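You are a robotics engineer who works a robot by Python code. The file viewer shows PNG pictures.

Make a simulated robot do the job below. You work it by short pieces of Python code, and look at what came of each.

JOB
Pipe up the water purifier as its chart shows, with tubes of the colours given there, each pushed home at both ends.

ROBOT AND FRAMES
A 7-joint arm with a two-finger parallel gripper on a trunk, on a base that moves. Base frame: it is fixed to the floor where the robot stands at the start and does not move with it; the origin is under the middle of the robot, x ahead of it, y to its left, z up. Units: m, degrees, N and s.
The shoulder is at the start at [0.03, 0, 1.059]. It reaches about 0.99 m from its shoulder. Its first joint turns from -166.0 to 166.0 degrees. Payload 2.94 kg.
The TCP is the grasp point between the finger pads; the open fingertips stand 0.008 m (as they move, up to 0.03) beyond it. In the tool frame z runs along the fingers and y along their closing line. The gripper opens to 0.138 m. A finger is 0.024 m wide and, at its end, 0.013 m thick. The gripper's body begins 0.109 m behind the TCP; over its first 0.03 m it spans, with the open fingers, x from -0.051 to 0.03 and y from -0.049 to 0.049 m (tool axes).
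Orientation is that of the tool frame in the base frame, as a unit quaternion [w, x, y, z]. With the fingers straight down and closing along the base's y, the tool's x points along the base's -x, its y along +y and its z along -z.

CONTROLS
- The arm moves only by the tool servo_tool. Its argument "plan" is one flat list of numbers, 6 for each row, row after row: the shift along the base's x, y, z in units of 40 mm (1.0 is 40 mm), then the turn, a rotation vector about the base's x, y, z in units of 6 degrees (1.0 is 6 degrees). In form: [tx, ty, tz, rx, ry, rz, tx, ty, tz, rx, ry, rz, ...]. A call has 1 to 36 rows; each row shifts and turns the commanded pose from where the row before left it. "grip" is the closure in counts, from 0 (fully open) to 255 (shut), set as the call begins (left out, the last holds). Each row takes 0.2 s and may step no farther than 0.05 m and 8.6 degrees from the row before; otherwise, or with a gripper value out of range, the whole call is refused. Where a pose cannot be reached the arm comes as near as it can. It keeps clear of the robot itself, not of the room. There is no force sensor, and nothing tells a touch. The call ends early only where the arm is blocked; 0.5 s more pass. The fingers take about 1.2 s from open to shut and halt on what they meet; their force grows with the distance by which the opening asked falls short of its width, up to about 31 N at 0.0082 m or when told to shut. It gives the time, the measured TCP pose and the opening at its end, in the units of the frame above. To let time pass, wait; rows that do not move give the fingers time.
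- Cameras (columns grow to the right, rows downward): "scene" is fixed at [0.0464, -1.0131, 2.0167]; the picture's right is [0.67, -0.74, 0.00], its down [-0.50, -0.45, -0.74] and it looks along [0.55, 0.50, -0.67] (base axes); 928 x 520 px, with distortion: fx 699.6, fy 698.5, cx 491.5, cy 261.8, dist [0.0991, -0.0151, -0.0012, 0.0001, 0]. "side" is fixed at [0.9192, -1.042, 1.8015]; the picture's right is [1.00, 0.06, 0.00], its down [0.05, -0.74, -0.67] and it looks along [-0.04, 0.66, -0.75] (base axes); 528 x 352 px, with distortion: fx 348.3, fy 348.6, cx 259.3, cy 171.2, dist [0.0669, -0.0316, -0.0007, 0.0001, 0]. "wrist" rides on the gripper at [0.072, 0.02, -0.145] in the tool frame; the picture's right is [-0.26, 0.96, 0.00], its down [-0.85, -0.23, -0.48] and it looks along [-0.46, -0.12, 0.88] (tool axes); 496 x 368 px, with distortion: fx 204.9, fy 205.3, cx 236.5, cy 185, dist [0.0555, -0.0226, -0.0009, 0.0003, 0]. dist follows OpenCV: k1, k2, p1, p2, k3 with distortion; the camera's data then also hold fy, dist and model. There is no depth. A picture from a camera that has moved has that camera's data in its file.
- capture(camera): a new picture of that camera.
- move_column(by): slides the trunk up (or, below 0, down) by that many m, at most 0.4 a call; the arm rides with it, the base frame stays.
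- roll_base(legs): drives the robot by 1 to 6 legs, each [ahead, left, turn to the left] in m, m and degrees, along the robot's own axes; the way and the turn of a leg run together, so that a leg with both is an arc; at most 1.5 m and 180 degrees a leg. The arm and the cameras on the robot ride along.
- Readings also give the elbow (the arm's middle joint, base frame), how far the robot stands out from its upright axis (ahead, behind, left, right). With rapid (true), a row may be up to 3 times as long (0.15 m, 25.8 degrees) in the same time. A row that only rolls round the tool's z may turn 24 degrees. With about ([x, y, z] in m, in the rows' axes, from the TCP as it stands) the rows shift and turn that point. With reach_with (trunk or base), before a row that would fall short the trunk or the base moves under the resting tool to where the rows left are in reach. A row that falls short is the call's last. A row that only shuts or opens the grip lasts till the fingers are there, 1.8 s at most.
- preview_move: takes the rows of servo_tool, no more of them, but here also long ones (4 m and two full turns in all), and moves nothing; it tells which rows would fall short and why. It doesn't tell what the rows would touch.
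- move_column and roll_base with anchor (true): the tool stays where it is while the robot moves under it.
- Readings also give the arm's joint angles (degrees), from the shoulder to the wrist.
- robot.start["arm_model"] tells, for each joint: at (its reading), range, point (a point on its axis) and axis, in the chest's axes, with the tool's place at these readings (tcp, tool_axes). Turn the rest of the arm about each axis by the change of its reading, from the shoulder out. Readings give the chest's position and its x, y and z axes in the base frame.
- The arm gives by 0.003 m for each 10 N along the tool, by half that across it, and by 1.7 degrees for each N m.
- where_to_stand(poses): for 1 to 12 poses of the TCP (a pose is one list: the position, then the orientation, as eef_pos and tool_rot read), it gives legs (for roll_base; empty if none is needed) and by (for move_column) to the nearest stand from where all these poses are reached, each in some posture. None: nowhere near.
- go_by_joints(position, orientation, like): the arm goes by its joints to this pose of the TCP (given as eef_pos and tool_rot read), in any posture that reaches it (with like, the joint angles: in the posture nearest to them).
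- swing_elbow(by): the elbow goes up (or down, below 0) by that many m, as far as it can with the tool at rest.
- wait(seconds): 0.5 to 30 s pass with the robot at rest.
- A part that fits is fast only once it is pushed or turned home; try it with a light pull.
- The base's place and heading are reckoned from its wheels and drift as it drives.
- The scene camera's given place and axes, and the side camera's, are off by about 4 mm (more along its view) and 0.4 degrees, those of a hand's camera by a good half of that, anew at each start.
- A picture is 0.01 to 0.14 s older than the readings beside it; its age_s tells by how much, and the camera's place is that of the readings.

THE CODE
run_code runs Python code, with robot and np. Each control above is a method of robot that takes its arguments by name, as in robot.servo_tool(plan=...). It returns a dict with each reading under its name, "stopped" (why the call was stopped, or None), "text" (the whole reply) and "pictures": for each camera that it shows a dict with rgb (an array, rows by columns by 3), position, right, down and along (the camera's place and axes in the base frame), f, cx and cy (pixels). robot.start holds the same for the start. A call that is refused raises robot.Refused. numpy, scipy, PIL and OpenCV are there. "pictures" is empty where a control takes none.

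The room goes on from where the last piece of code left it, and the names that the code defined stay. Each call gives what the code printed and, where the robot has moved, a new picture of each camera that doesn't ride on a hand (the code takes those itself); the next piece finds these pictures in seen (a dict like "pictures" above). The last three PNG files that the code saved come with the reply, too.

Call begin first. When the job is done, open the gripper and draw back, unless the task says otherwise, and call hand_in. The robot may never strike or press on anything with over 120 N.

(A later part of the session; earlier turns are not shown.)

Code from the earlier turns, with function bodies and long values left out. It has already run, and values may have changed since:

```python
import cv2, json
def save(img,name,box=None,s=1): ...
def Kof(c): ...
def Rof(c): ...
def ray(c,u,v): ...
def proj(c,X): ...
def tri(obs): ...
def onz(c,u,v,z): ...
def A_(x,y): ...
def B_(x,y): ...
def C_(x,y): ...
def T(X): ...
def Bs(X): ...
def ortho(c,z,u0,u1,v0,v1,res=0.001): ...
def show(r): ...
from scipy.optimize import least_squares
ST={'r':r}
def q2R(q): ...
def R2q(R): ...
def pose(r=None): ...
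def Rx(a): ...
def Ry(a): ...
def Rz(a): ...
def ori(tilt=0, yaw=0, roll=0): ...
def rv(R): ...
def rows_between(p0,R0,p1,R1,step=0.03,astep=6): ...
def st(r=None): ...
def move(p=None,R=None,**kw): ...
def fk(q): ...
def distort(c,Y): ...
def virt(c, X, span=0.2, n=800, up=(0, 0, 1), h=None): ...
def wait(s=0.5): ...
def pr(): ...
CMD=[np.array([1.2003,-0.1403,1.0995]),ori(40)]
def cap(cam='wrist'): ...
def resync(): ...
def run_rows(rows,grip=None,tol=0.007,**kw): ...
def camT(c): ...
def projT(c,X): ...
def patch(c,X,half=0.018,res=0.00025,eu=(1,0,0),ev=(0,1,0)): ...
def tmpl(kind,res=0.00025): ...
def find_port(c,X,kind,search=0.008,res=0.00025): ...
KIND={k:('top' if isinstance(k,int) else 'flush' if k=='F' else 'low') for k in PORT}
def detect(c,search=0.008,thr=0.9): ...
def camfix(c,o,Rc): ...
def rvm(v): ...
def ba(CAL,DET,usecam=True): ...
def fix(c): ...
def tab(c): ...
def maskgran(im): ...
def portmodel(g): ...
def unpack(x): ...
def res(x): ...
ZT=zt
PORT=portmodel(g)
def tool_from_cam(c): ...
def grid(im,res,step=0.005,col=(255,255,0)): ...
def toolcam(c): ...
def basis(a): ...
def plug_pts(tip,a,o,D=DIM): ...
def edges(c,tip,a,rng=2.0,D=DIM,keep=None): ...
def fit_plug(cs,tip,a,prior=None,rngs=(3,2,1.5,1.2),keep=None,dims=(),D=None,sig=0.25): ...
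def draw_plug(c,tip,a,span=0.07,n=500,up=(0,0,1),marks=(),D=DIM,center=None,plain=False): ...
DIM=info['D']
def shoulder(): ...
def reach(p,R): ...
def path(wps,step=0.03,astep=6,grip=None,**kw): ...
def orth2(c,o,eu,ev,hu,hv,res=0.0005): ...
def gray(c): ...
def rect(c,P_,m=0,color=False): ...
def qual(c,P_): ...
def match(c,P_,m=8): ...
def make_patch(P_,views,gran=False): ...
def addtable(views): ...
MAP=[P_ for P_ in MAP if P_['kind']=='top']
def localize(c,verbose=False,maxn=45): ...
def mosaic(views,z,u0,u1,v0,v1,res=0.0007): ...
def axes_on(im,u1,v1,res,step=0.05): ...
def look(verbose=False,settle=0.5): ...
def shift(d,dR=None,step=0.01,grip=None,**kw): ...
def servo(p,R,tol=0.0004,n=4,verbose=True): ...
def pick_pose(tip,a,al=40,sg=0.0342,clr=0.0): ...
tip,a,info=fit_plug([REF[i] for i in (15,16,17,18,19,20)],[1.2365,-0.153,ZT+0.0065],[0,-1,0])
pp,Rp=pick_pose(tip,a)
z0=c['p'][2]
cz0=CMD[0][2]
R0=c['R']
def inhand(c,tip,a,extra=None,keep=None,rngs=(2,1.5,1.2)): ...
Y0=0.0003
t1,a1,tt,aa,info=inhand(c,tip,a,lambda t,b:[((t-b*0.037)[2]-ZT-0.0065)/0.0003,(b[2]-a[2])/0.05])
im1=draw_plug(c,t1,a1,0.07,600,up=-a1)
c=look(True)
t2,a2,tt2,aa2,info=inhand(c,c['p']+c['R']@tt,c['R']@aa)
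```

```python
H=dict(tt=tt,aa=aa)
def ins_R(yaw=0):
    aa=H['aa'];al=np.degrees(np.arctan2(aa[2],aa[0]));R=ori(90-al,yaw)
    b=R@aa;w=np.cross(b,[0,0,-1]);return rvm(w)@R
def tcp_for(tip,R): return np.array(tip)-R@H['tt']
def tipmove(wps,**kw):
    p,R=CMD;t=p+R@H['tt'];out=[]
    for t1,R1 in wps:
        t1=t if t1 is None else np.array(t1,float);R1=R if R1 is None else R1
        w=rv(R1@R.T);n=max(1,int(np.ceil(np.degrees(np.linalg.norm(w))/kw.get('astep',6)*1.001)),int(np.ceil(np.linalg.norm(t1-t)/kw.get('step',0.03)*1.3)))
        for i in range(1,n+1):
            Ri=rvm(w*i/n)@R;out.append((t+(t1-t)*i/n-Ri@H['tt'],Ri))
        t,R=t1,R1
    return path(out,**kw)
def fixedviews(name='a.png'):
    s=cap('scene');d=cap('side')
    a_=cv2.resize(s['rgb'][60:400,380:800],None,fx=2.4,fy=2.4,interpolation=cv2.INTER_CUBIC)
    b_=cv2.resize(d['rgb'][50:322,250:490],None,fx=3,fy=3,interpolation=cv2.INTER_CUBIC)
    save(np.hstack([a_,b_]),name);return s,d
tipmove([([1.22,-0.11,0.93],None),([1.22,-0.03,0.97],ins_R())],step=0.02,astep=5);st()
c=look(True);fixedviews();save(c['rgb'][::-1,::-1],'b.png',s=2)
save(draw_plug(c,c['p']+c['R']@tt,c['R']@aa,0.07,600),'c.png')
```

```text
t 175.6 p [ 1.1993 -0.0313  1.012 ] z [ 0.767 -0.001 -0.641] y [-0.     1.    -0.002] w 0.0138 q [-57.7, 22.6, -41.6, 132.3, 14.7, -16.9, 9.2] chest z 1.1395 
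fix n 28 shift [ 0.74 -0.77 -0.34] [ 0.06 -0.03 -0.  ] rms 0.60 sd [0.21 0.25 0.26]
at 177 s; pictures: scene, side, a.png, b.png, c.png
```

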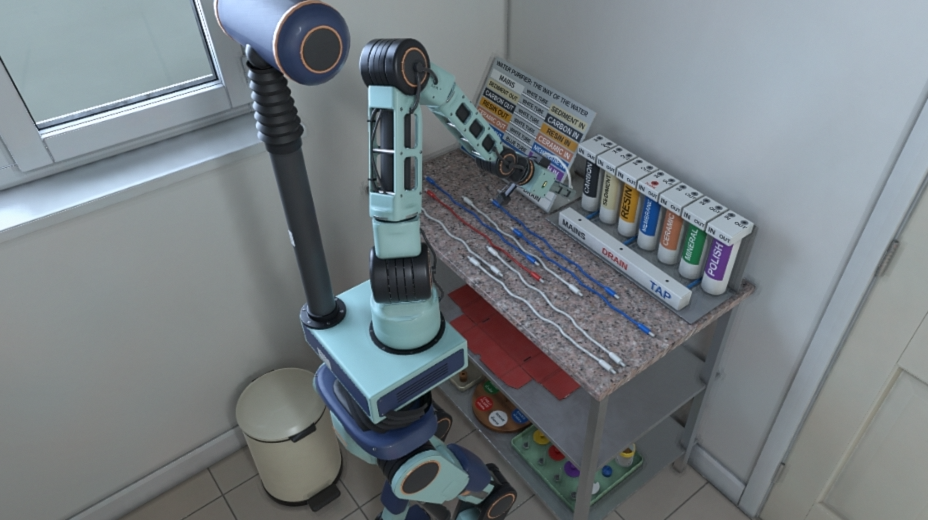

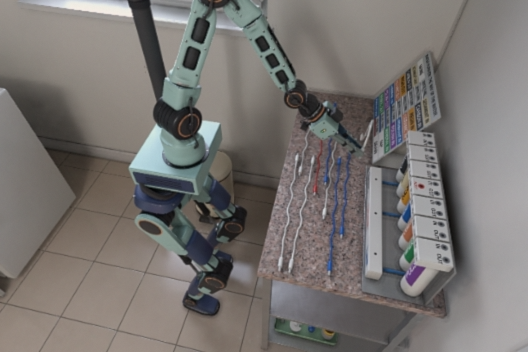

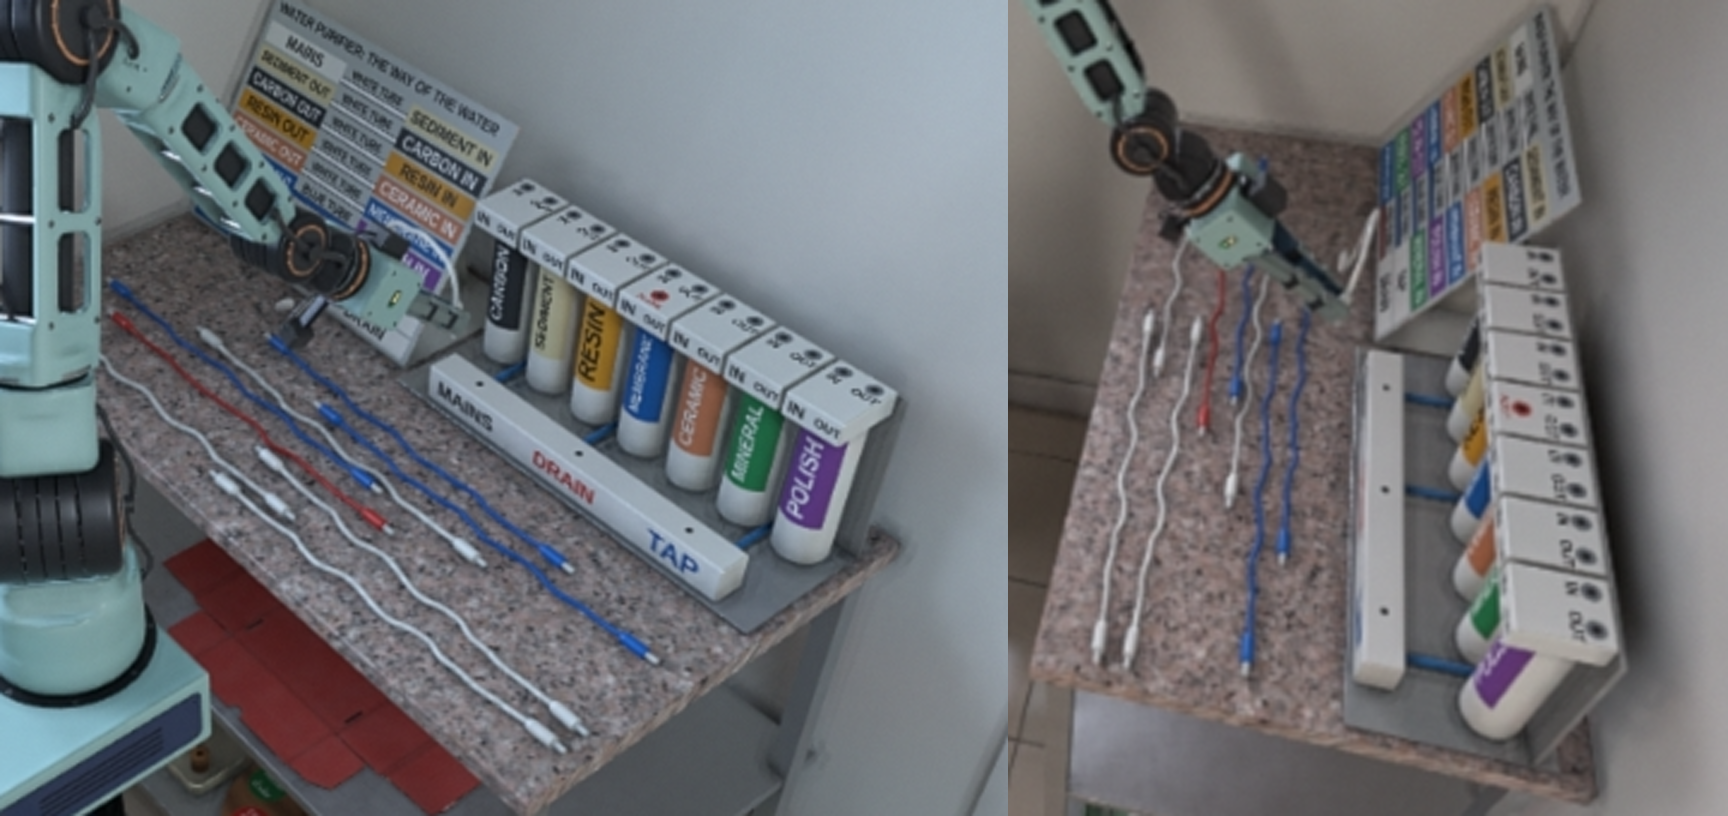

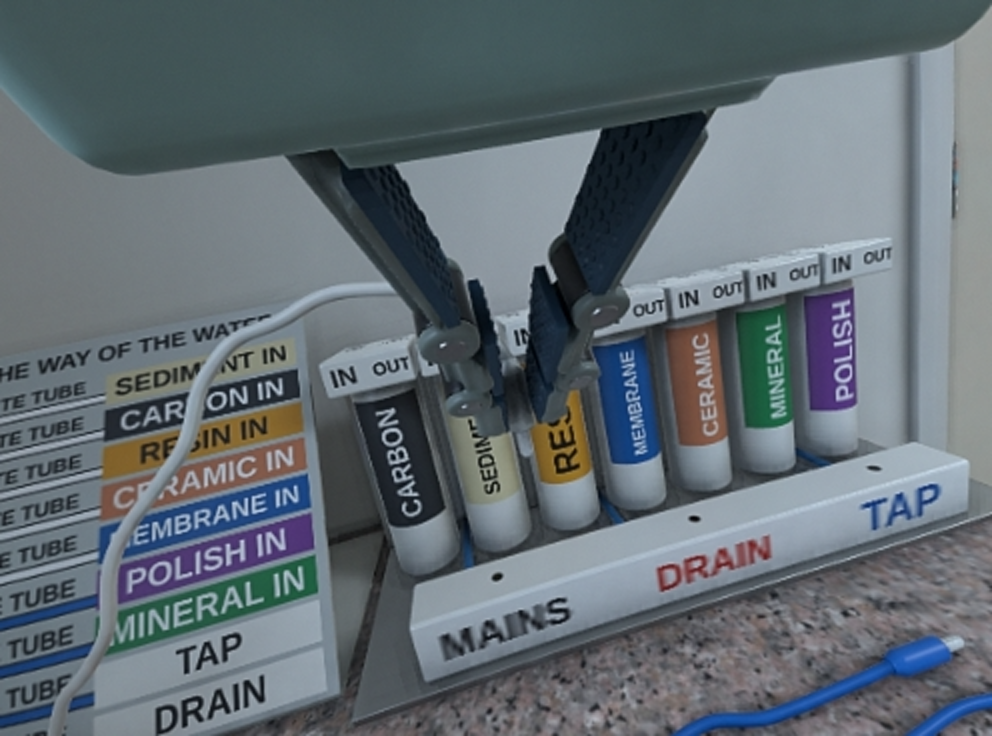

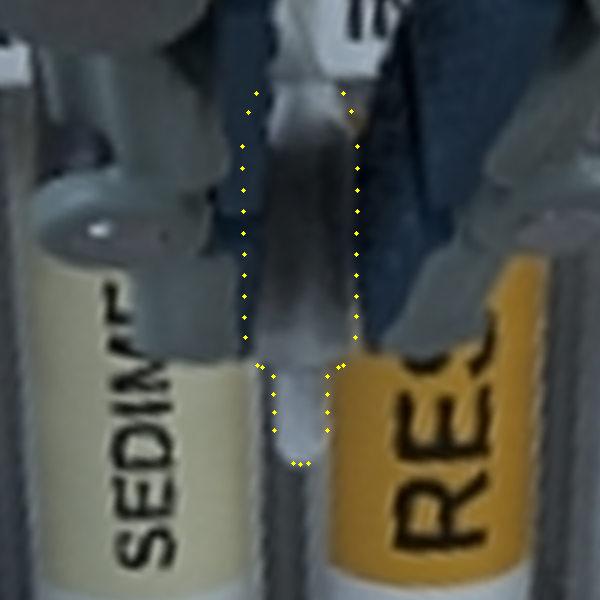

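```python
def tipof(c): return c['p']+c['R']@H['tt'],c['R']@H['aa']
def tipservo(X,R=None,tol=0.00045,n=6,ztol=0.0012,verbose=True):
    for i in range(n+1):
        c=look();t,b=tipof(c);e=np.array(X)-t;er=np.cross(b,[0,0,-1])
        if verbose: print(' tip e',(e*1000).round(2),np.degrees(er).round(2),'n',c['nfix'],c['sd'].round(2))
        if (np.linalg.norm(e[:2])<tol and abs(e[2])<ztol and np.linalg.norm(er)<0.02) or i==n: return c
        if np.linalg.norm(er)>0.015:
            R1=rvm(er)@CMD[1];path([(CMD[0]+CMD[1]@H['tt']+e-R1@H['tt'],R1)],step=0.01)
        else: shift(e*(1 if i==0 else 0.8))
def portview(c,k,span=0.06,n=600):
    t,b=tipof(c);X=PORT[k]
    return draw_plug(c,t,b,span,n,center=X+[0,0,0.012],marks=[X,X+[0,0.0038,0],X-[0,0.0038,0]])
k='M';Ri=ins_R()
tipmove([(PORT[k]+[-0.02,0,0.06],Ri),(PORT[k]+[0,0,0.02],Ri)],step=0.02);st()
c=tipservo(PORT[k]+[0,0,0.012],tol=0.001);im1=portview(c,k)
c=tipservo(PORT[k]+[0,0,0.003]);save(np.hstack([im1,portview(c,k)]),'c.png');save(c['rgb'][::-1,::-1],'b.png',s=2)
```

```text
t 182.5 p [ 1.2813 -0.0004  0.9153] z [ 0.77   0.002 -0.638] y [-0.     1.     0.003] w 0.0138 q [-43.3, 43.9, -27.6, 115.6, 11.9, -21.9, 18.1] chest z 1.1395 
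 tip e [-0.75 -0.26 -9.3 ] [-0.04  0.54  0.  ] n 13 [0.14 0.18 0.19]
 tip e [-0.36  0.35  0.87] [-0.1   0.52  0.  ] n 11 [0.2  0.16 0.19]
 tip e [-0.35  0.35 -8.11] [-0.09  0.52  0.  ] n 11 [0.2  0.16 0.18]
 tip e [ 0.33  0.47 -0.54] [-0.06  0.46  0.  ] n 11 [0.19 0.17 0.18]
 tip e [ 0.33  0.49 -0.51] [-0.05  0.46  0.  ] n 11 [0.19 0.16 0.18]
 tip e [-0.12  0.26 -0.  ] [-0.05  0.46  0.  ] n 11 [0.19 0.17 0.18]
at 191 s; pictures: scene, side, c.png, b.png
```

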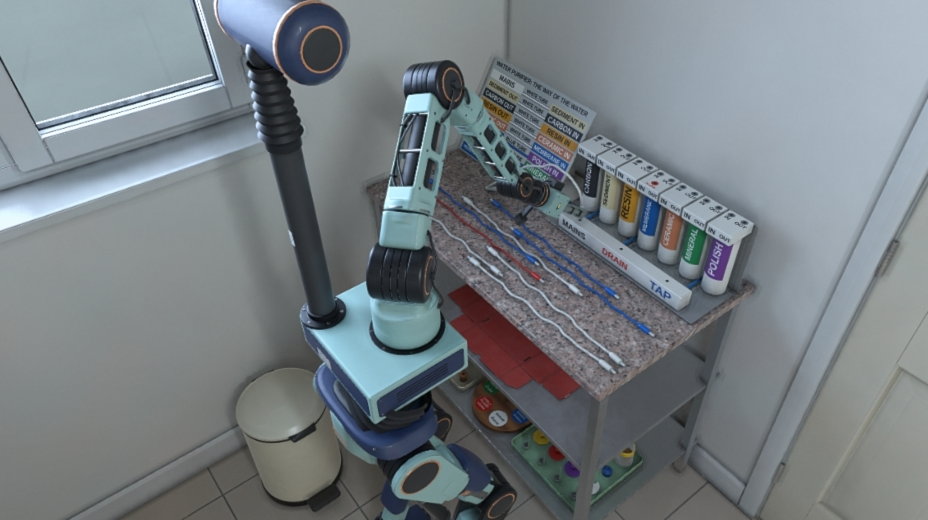

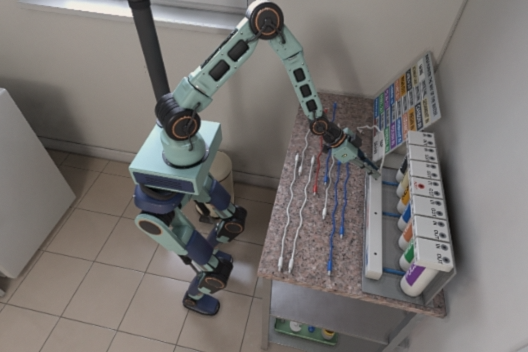

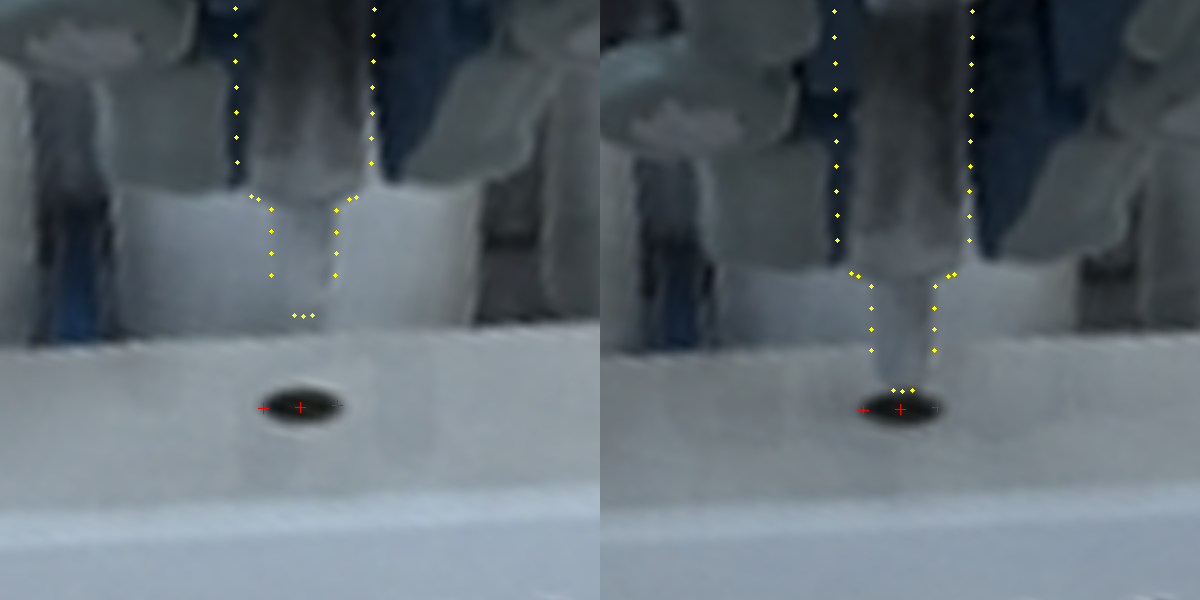

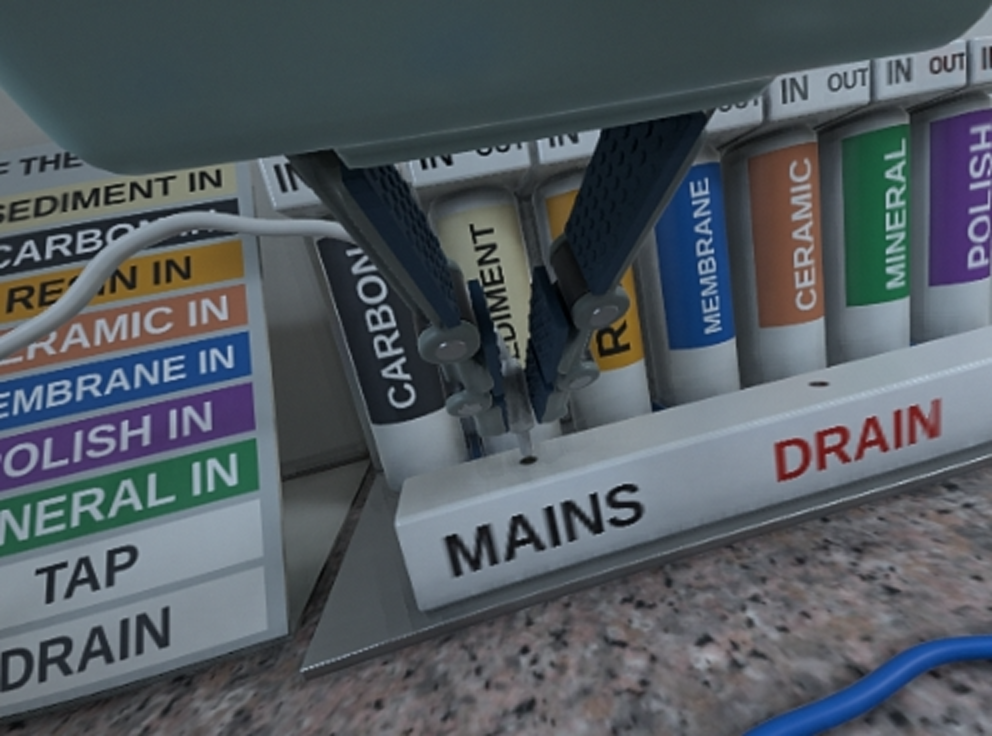

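```python
def press(k,steps,maxlag=0.003,ref=None,show=True):
    c=ST['c'];t0_,_=tipof(c)
    ST['pref']=ref or (t0_[2]-CMD[0][2]);ims=[]
    for dz in steps:
        shift([0,0,-dz],tol=0.012);c=look();t,b=tipof(c);lag=t[2]-CMD[0][2]-ST['pref']
        print('  tip-port',((t-PORT[k])*1000).round(2),'lag %.2f'%(lag*1000),'tilt',np.degrees(b[:2]).round(2),c['w'],'n',c['nfix'])
        ims.append(portview(c,k,0.06,400))
        if lag>maxlag: break
    if show:
        ims=ims[-6:];ims+=[np.zeros_like(ims[0])]*(-len(ims)%3)
        save(np.vstack([np.hstack(ims[i:i+3]) for i in range(0,len(ims),3)]),'c.png')
    return c,lag
c,lag=press(k,[0.002]*9)
```

```text
tip-port [-0.1  -0.08  1.31] lag 0.31 tilt [0.44 0.16] 0.0138 n 10
  tip-port [ 0.14 -0.26 -0.96] lag 0.04 tilt [0.52 0.09] 0.0138 n 10
  tip-port [-0.04 -0.13 -2.36] lag 0.64 tilt [0.53 0.09] 0.0138 n 10
  tip-port [ 0.04 -0.16 -3.35] lag 1.65 tilt [0.58 0.17] 0.0138 n 10
  tip-port [ 0.07 -0.14 -4.6 ] lag 2.40 tilt [0.79 0.11] 0.0138 n 10
  tip-port [-0.01 -0.14 -7.26] lag 1.74 tilt [0.81 0.1 ] 0.0138 n 10
  tip-port [ 0.07 -0.19 -7.93] lag 3.07 tilt [0.84 0.09] 0.0138 n 10
at 202 s; pictures: scene, side, c.png
```

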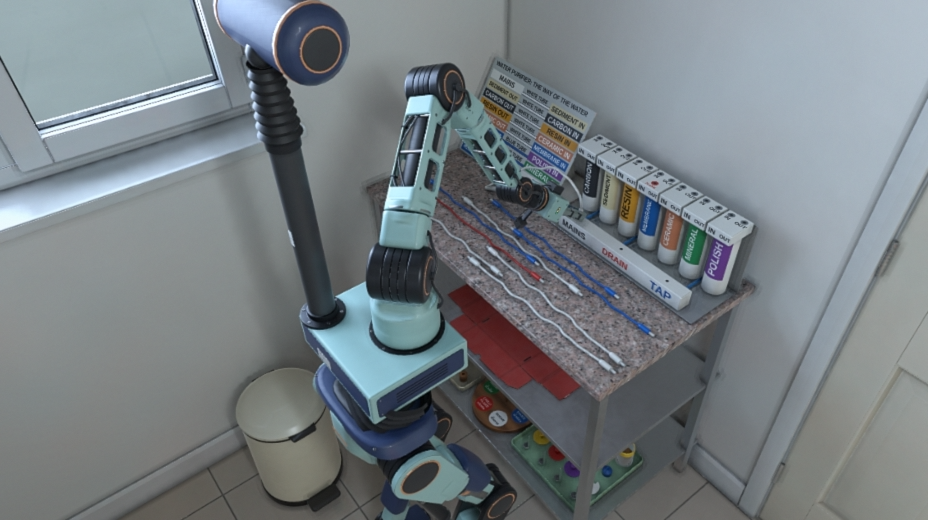

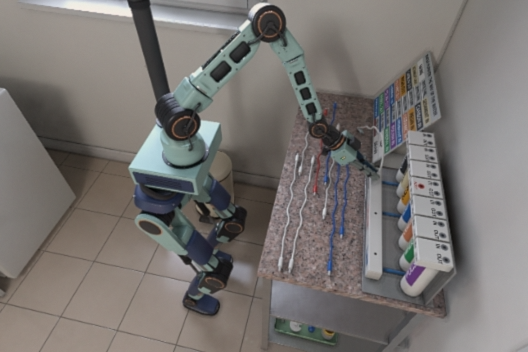

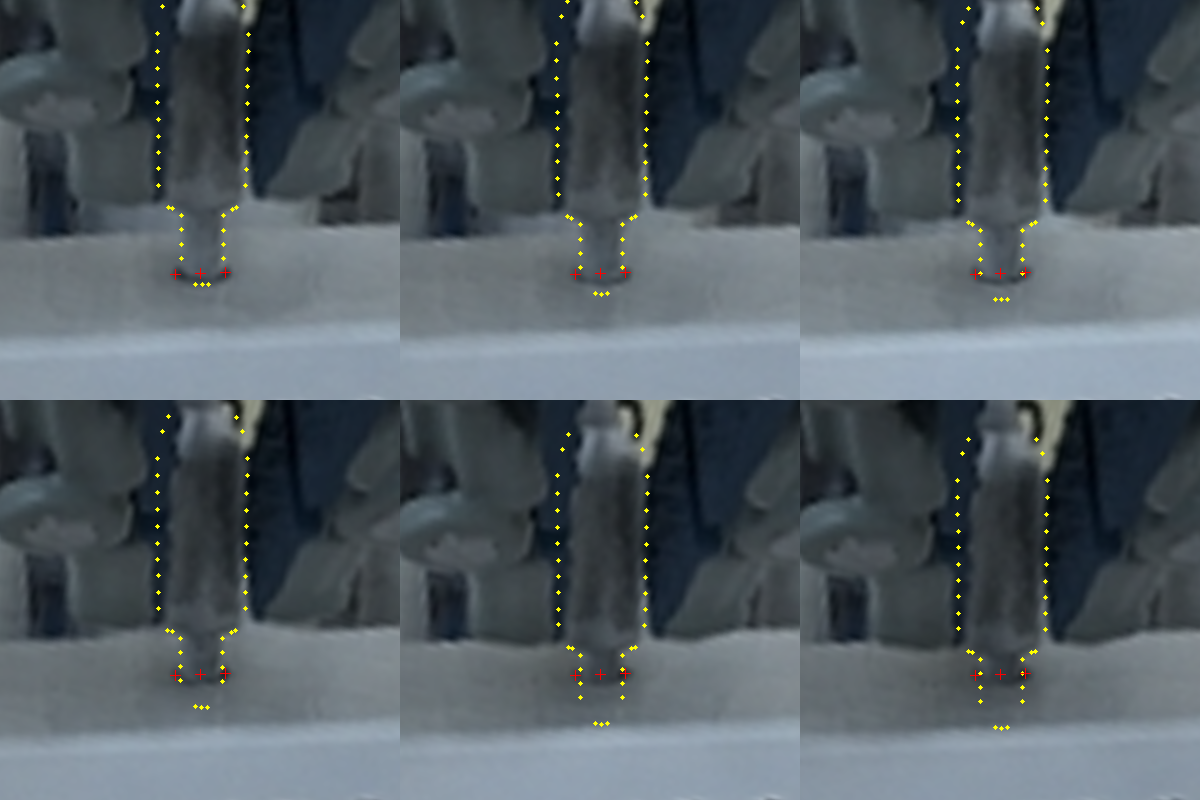

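```python
c,lag=press(k,[0.002]*6,0.0065,ST['pref'])
```

```text
tip-port [ 0.01 -0.13 -8.81] lag 4.18 tilt [1.   0.15] 0.0138 n 10
  tip-port [ 0.36 -0.29 -9.6 ] lag 5.40 tilt [1.11 0.23] 0.0138 n 9
  tip-port [  0.07  -0.16 -12.45] lag 4.55 tilt [0.9  0.02] 0.0138 n 11
  tip-port [  0.16  -0.16 -14.  ] lag 5.00 tilt [ 1.02 -0.03] 0.0138 n 11
  tip-port [  0.12  -0.16 -13.85] lag 7.15 tilt [1.13 0.1 ] 0.0138 n 11
at 207 s; pictures: scene, side, c.png
```

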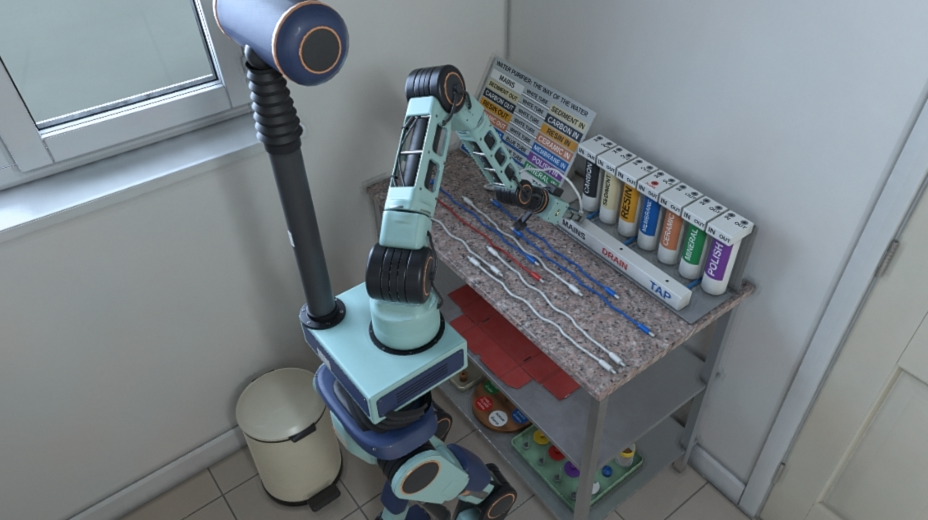

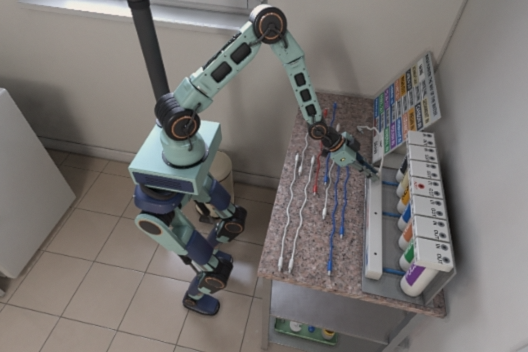

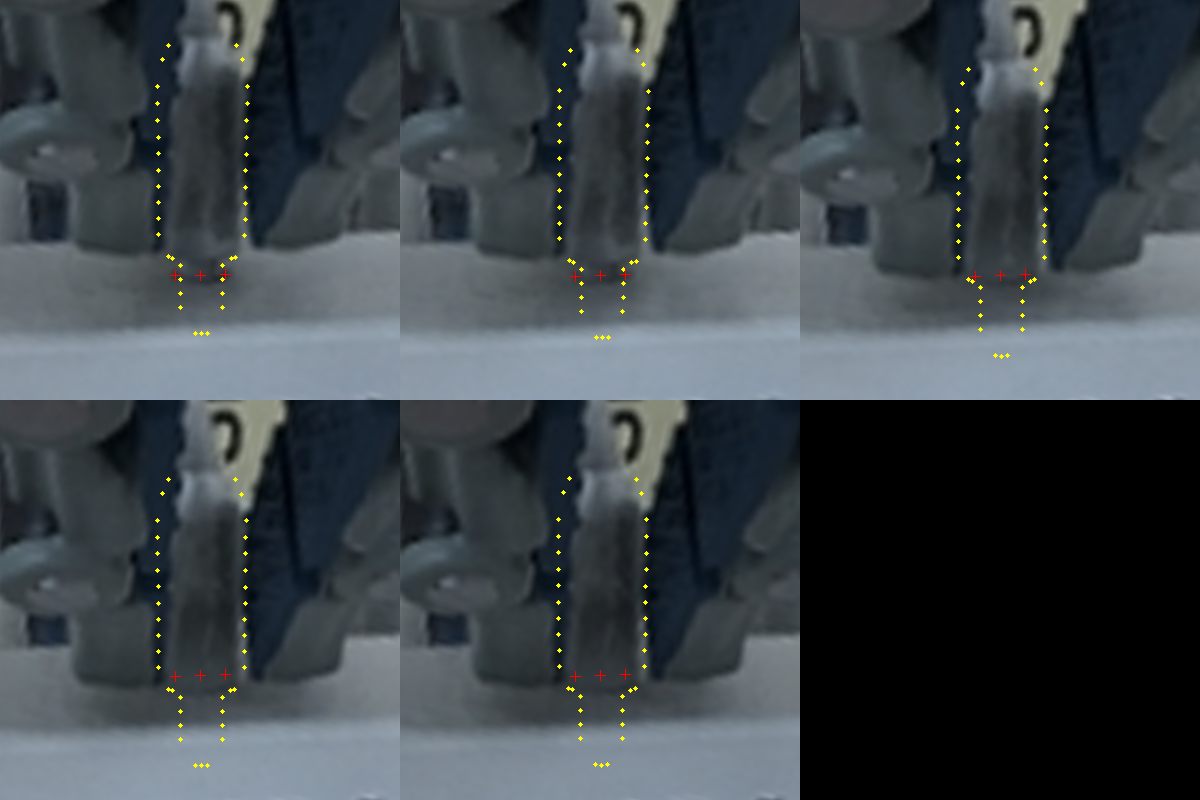

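```python
c,lag=press(k,[-0.005,-0.002,-0.0015,-0.0015,0.004,0.003,-0.0035],0.02,ST['pref'])
run_rows([[0]*6]*2,grip=214);c=look();print(c['w'],((tipof(c)[0]-PORT[k])*1000).round(2))
shift(-0.05*CMD[1][:,2],step=0.015);c1=look(True)
def seated(cs,k):
    t,b,info=fit_plug(cs,PORT[k]-[0,0,DIM['s1']],[0,0,-1],prior=lambda t,b:[(t[0]-PORT[k][0])/0.0003,(t[1]-PORT[k][1])/0.0003,b[0]/0.02,b[1]/0.02],keep=lambda p:p[2][:4] not in('stem','tip'),rngs=(2,1.5,1.2))
    print('seat',k,((t-PORT[k])*1000).round(2),np.degrees(b[:2]).round(1),info['sd'][2].round(2));return t,b
t,b=seated([c1],k)
save(np.hstack([draw_plug(c1,t,b,0.07,600,center=PORT[k]+[0,0,0.015]),draw_plug(c1,t,b,0.07,600,center=PORT[k]+[0,0,0.015],plain=True)]),'b.png')
shift([-0.03,0,0.1]);fixedviews()
```

```text
tip-port [  0.05  -0.2  -13.89] lag 2.11 tilt [0.77 0.04] 0.0138 n 11
  tip-port [ -0.02  -0.2  -14.09] lag -0.09 tilt [ 0.24 -0.11] 0.0138 n 9
  tip-port [ -0.21  -0.22 -13.9 ] lag -1.41 tilt [ 0.1  -0.12] 0.0138 n 5
  tip-port [ -0.27  -0.28 -13.83] lag -2.83 tilt [-0.26 -0.05] 0.0138 n 3
  tip-port [  0.2   -0.25 -13.86] lag 1.14 tilt [ 0.13 -0.07] 0.0138 n 9
  tip-port [  0.41  -0.15 -13.74] lag 4.25 tilt [ 0.54 -0.02] 0.0138 n 11
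  tip-port [  0.59  -0.21 -13.84] lag 0.66 tilt [ 0.19 -0.08] 0.0138 n 11
0.0223 [  0.1   -0.09 -14.59]
fix n 21 shift [-0.65 -0.11  0.65] [-0.02  0.    0.03] rms 0.62 sd [0.12 0.15 0.18]
seat M [ -0.04  -0.13 -14.22] [ 0.  -1.2] 0.33
at 219 s; pictures: scene, side, c.png, b.png, a.png
```

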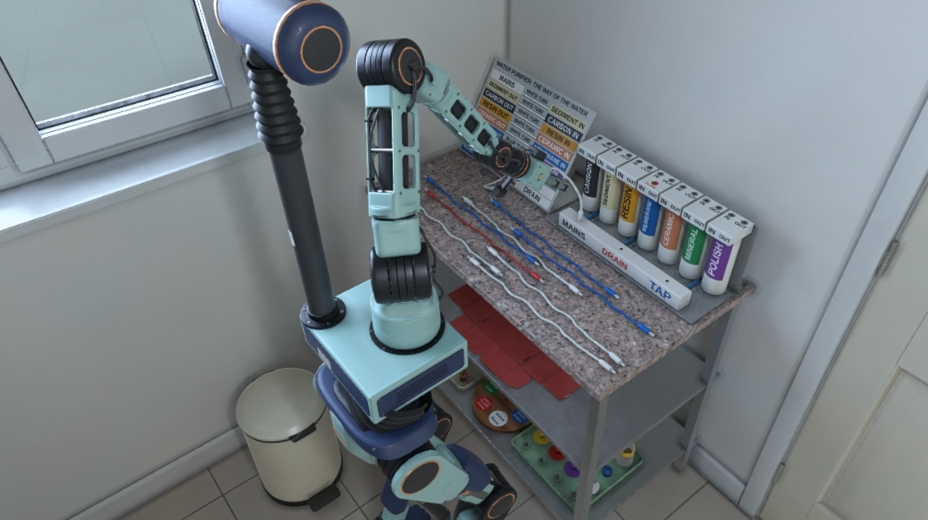

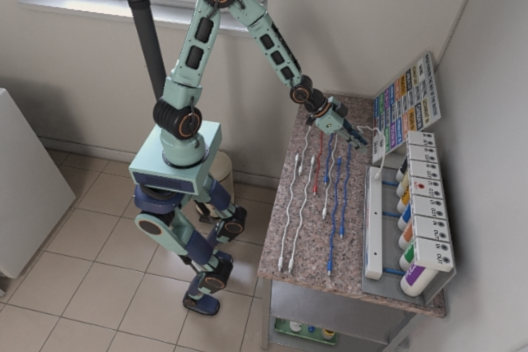

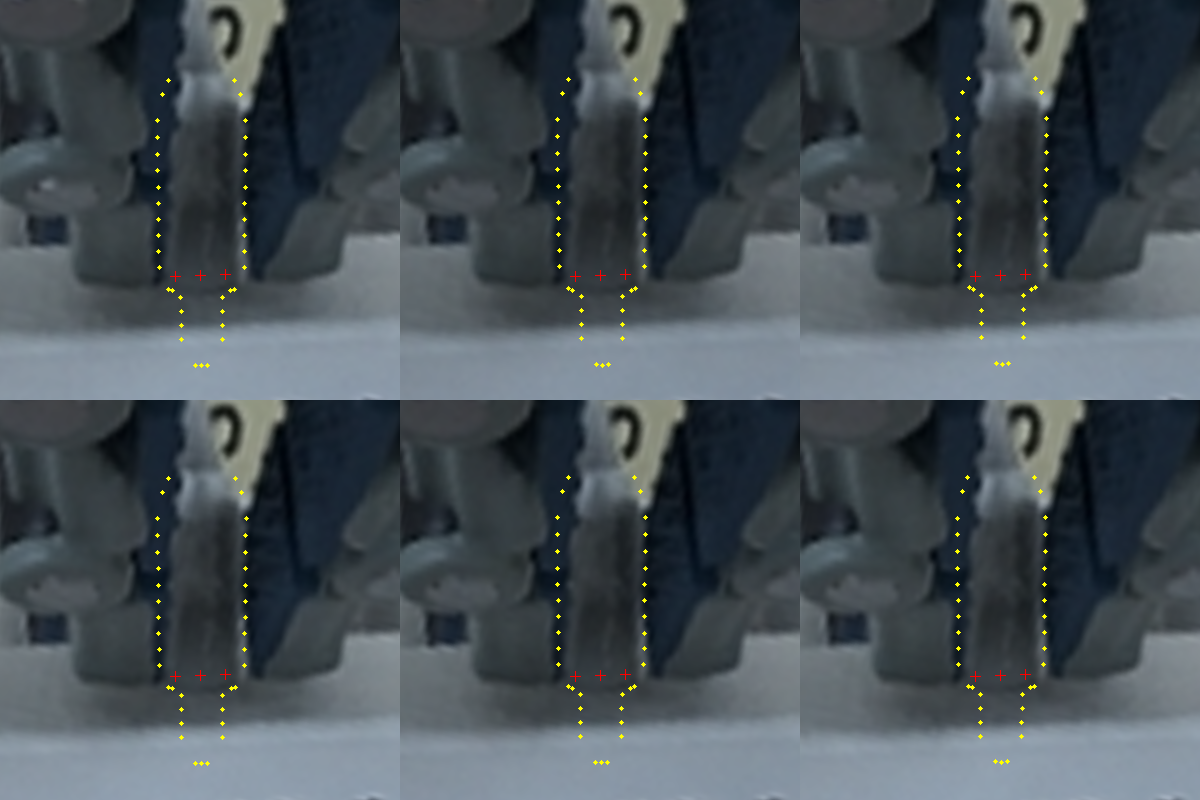

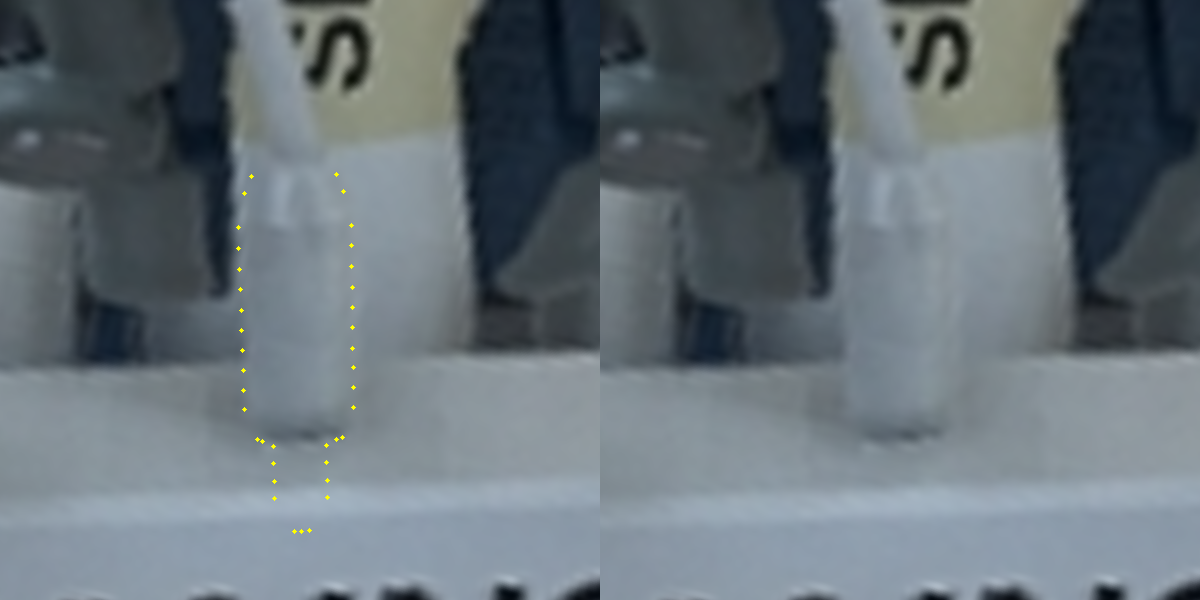

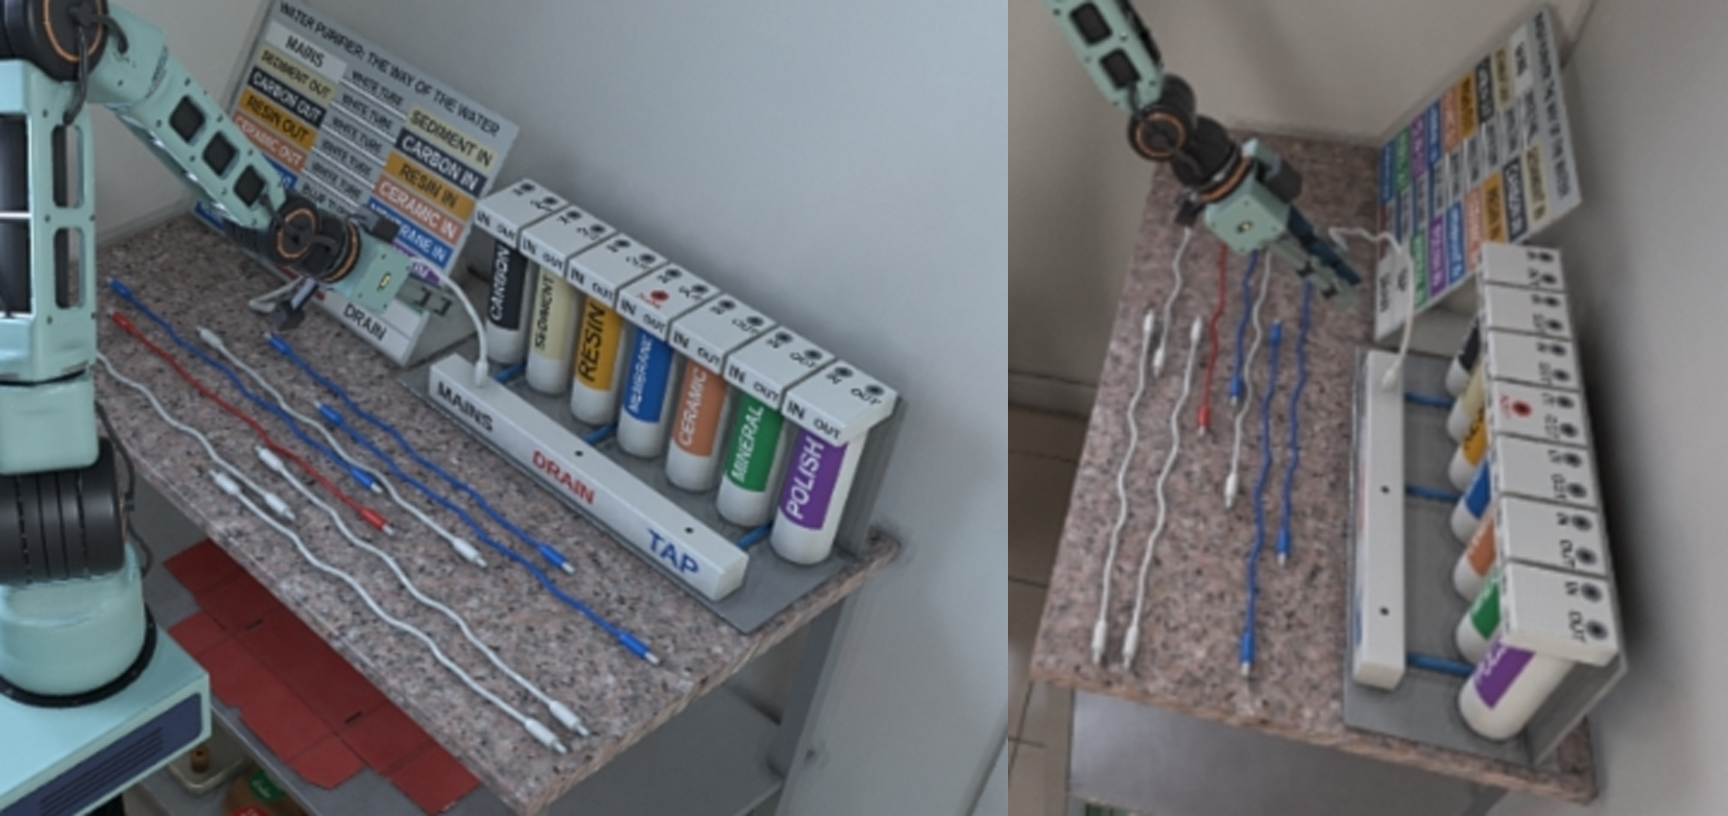

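```python
KH=lambda p:p[2] not in('bodyL','taperL')
def tableprior(t,b): return [((t-b*0.037)[2]-ZT-0.0065)/0.0003,(b[2]-0.02)/0.04]
def pick_hover(tip,a,al=40,grip=218,via=(),h=0.035):
    tip=np.array([tip[0],tip[1],ZT+0.0068]);a=np.array([a[0],a[1],0.]);a/=np.linalg.norm(a)
    pp,Rp=pick_pose(tip,a,al,0.0352,-0.0014)
    path(list(via)+[(pp+[0,0,h+0.03],Rp),(pp+[0,0,h],Rp)],grip=grip)
    c=look(True);t,b,info=fit_plug([c],tip,a,prior=tableprior,rngs=(4,3,2,1.2))
    print('plug',t,b,'rms %.2f'%info['rms'],info['n']);ST['plug']=(t,b)
    save(draw_plug(c,t,b,0.11,700,up=-b),'b.png');return c
def pick_down(al=40,sg=0.0352,lift=0.03):
    tip,a=ST['plug'];pp,Rp=pick_pose(tip,a,al,sg,-0.0014);pp[2]=pick_pose([0,0,ZT+0.0065],[a[0],a[1],0],al,sg,-0.0014)[0][2]
    c=ST['c'];shift(pp+[0,0,0.016]-c['p'],rvm(rv(Rp@c['R'].T)),step=0.015)
    c=servo(pp+[0,0,0.016],Rp,tol=0.0012,n=2);shift(pp+[0,0,0.004]-c['p']);c=look();shift(pp-c['p']);c=look()
    print('down',((c['p']-pp)*1000).round(2))
    if c['p'][2]-pp[2]>0.0006:
        shift([0,0,-0.001]);c=look();print('down',((c['p']-pp)*1000).round(2))
    im0=draw_plug(c,tip,a,0.07,500,up=-a)
    if c['p'][2]-pp[2]>0.002: save(im0,'b.png');raise RuntimeError('held up')
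    run_rows([[0]*6]*3,grip=255);c=look()
    t,b,tt,aa,info=inhand(c,tip,a,tableprior,KH);H.update(tt=tt,aa=aa)
    print('w',c['w'],'tt',tt,'alpha %.1f'%np.degrees(np.arctan2(aa[2],aa[0])),aa,'rms %.2f'%info['rms'],info['n'],'tip beyond fingers %.1f'%(1000*(aa@(tt-[0.012,0,0.0275]))))
    im1=draw_plug(c,t,b,0.07,500,up=-b)
    shift([0,0,lift],step=0.015);c=look();t,b=tipof(c)
    save(np.hstack([im0,im1,draw_plug(c,t,b,0.07,500,up=-b)]),'b.png')
c=pick_hover([1.204,-0.243],[-0.02,-1],via=[([1.17,-0.12,1.0],ori(10,30))]);st()
```

```text
fix n 47 shift [-0.89 -0.29 -0.24] [ 0.    0.04 -0.  ] rms 2.00 sd [0.19 0.14 0.07]
plug [ 1.2039 -0.2428  0.8096] [-0.0424 -0.9984  0.0371] rms 0.85 [37]
t 224.8 p [ 1.2064 -0.203   0.865 ] z [-0.014 -0.639 -0.769] y [-1.     0.02   0.002] w 0.0198 q [-14.7, 53.9, -2.9, 87.2, -43.1, 58.9, -46.2] chest z 1.1401
at 225 s; pictures: scene, side, b.png
```

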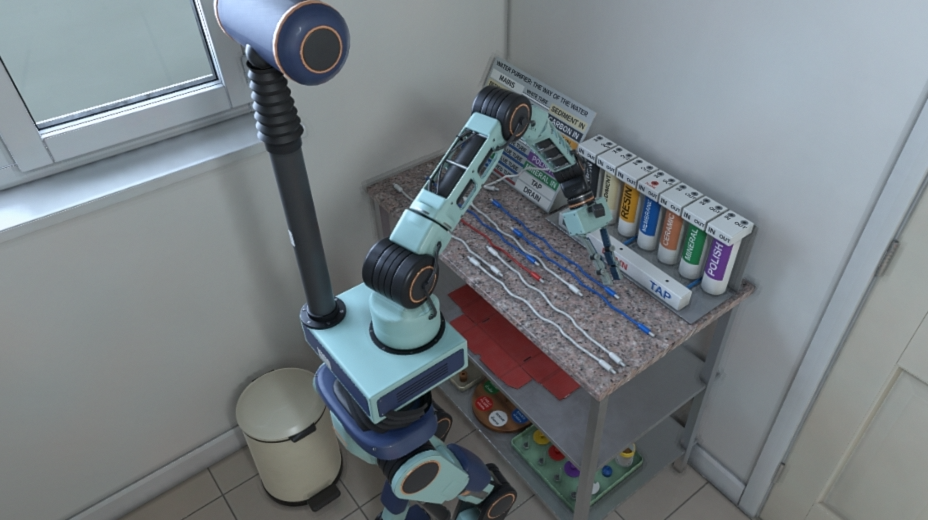

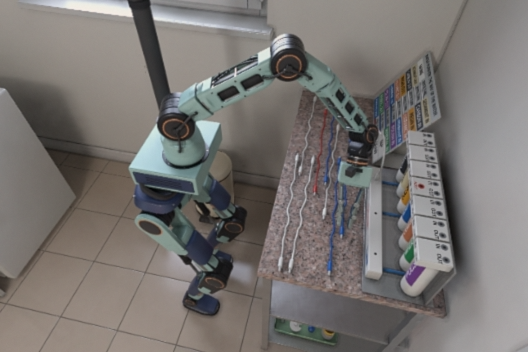

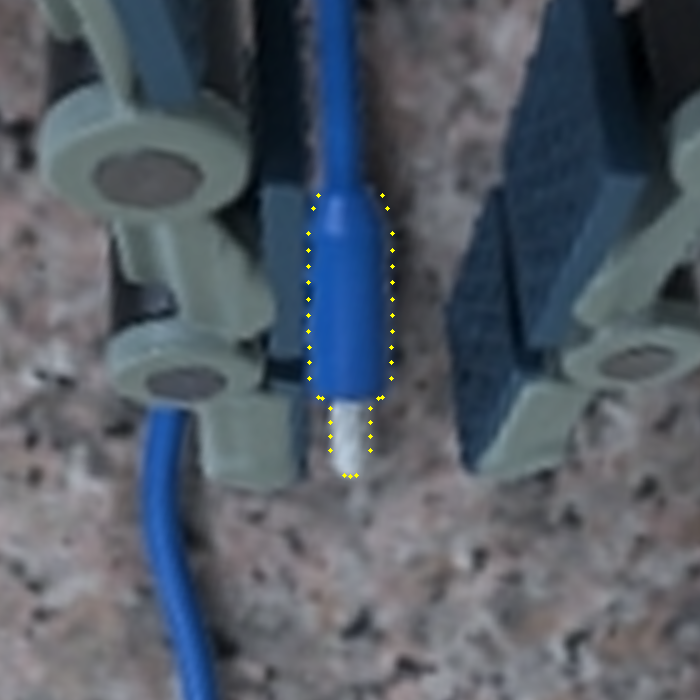

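```python
import inspect
def localize(c,verbose=False,maxn=45):
    X=[];Q=[];W=[];cand=[]
    ctr=projT(c,np.array([P_['X'] for P_ in MAP]))
    for P_,p in zip(MAP,ctr):
        if not(8<p[0]<488 and 8<p[1]<300): continue
        d,cs_=qual(c,P_)
        if d<0.42 and cs_>0.22: cand.append((d/cs_**0.5,len(cand),P_))
    for _,_,P_ in sorted(cand):
        p=match(c,P_,6)
        if p is not None: X.append(P_['X']);Q.append(p);W.append(0.2)
        if len(X)>=maxn: break
    for k,Y in PORT.items():
        p=projT(c,Y)[0];w=camT(c)[0]-Y
        if 8<p[0]<488 and 8<p[1]<300 and np.linalg.norm(w)<0.4 and w[2]/np.linalg.norm(w)>0.2:
            Z,s_=find_port(c,Y,KIND[k],0.004)
            if s_>0.93: X.append(Y);Q.append(projT(c,Z)[0]);W.append(0.12)
    o,Rc=camT(c);X=np.array(X);Q=np.array(Q);W=np.array(W)[:,None]
    def res(x):
        pr_=[x[:3]/0.0007,x[3:]/np.radians(0.04)]
        if len(X): pr_.append(((projT(camfix(c,o+x[:3],rvm(x[3:])@Rc),X)-Q)/W).ravel())
        return np.concatenate(pr_)
    s=least_squares(res,np.zeros(6),x_scale=1e-3,loss='soft_l1')
    if len(X)>5:
        good=np.linalg.norm(s.fun[6:].reshape(-1,2),axis=1)<3.5
        if good.sum()>=4 and not good.all():
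            X,Q,W=X[good],Q[good],W[good];s=least_squares(res,s.x,x_scale=1e-3,loss='soft_l1')
    d=camfix(c,o+s.x[:3],rvm(s.x[3:])@Rc);d['nfix']=len(X);d['sd']=np.sqrt(np.diag(np.linalg.inv(s.jac.T@s.jac)))[:3]*1000
    if verbose: print('fix n',len(X),'shift',(s.x[:3]*1000).round(2),np.degrees(s.x[3:]).round(2),'rms %.2f'%np.sqrt(np.mean(s.fun**2)),'sd',d['sd'].round(2))
    return d
pick_down()
```

```text
servo e [0.54 0.15 0.34] [-0.02  0.35  0.09] n 45
down [-0.14  0.23  0.24]
w 0.0136 tt [ 0.0204 -0.0002  0.0431] alpha 37.0 [ 0.7981 -0.018   0.6022] rms 0.69 [25] tip beyond fingers 16.1
at 231 s; pictures: scene, side, b.png
```

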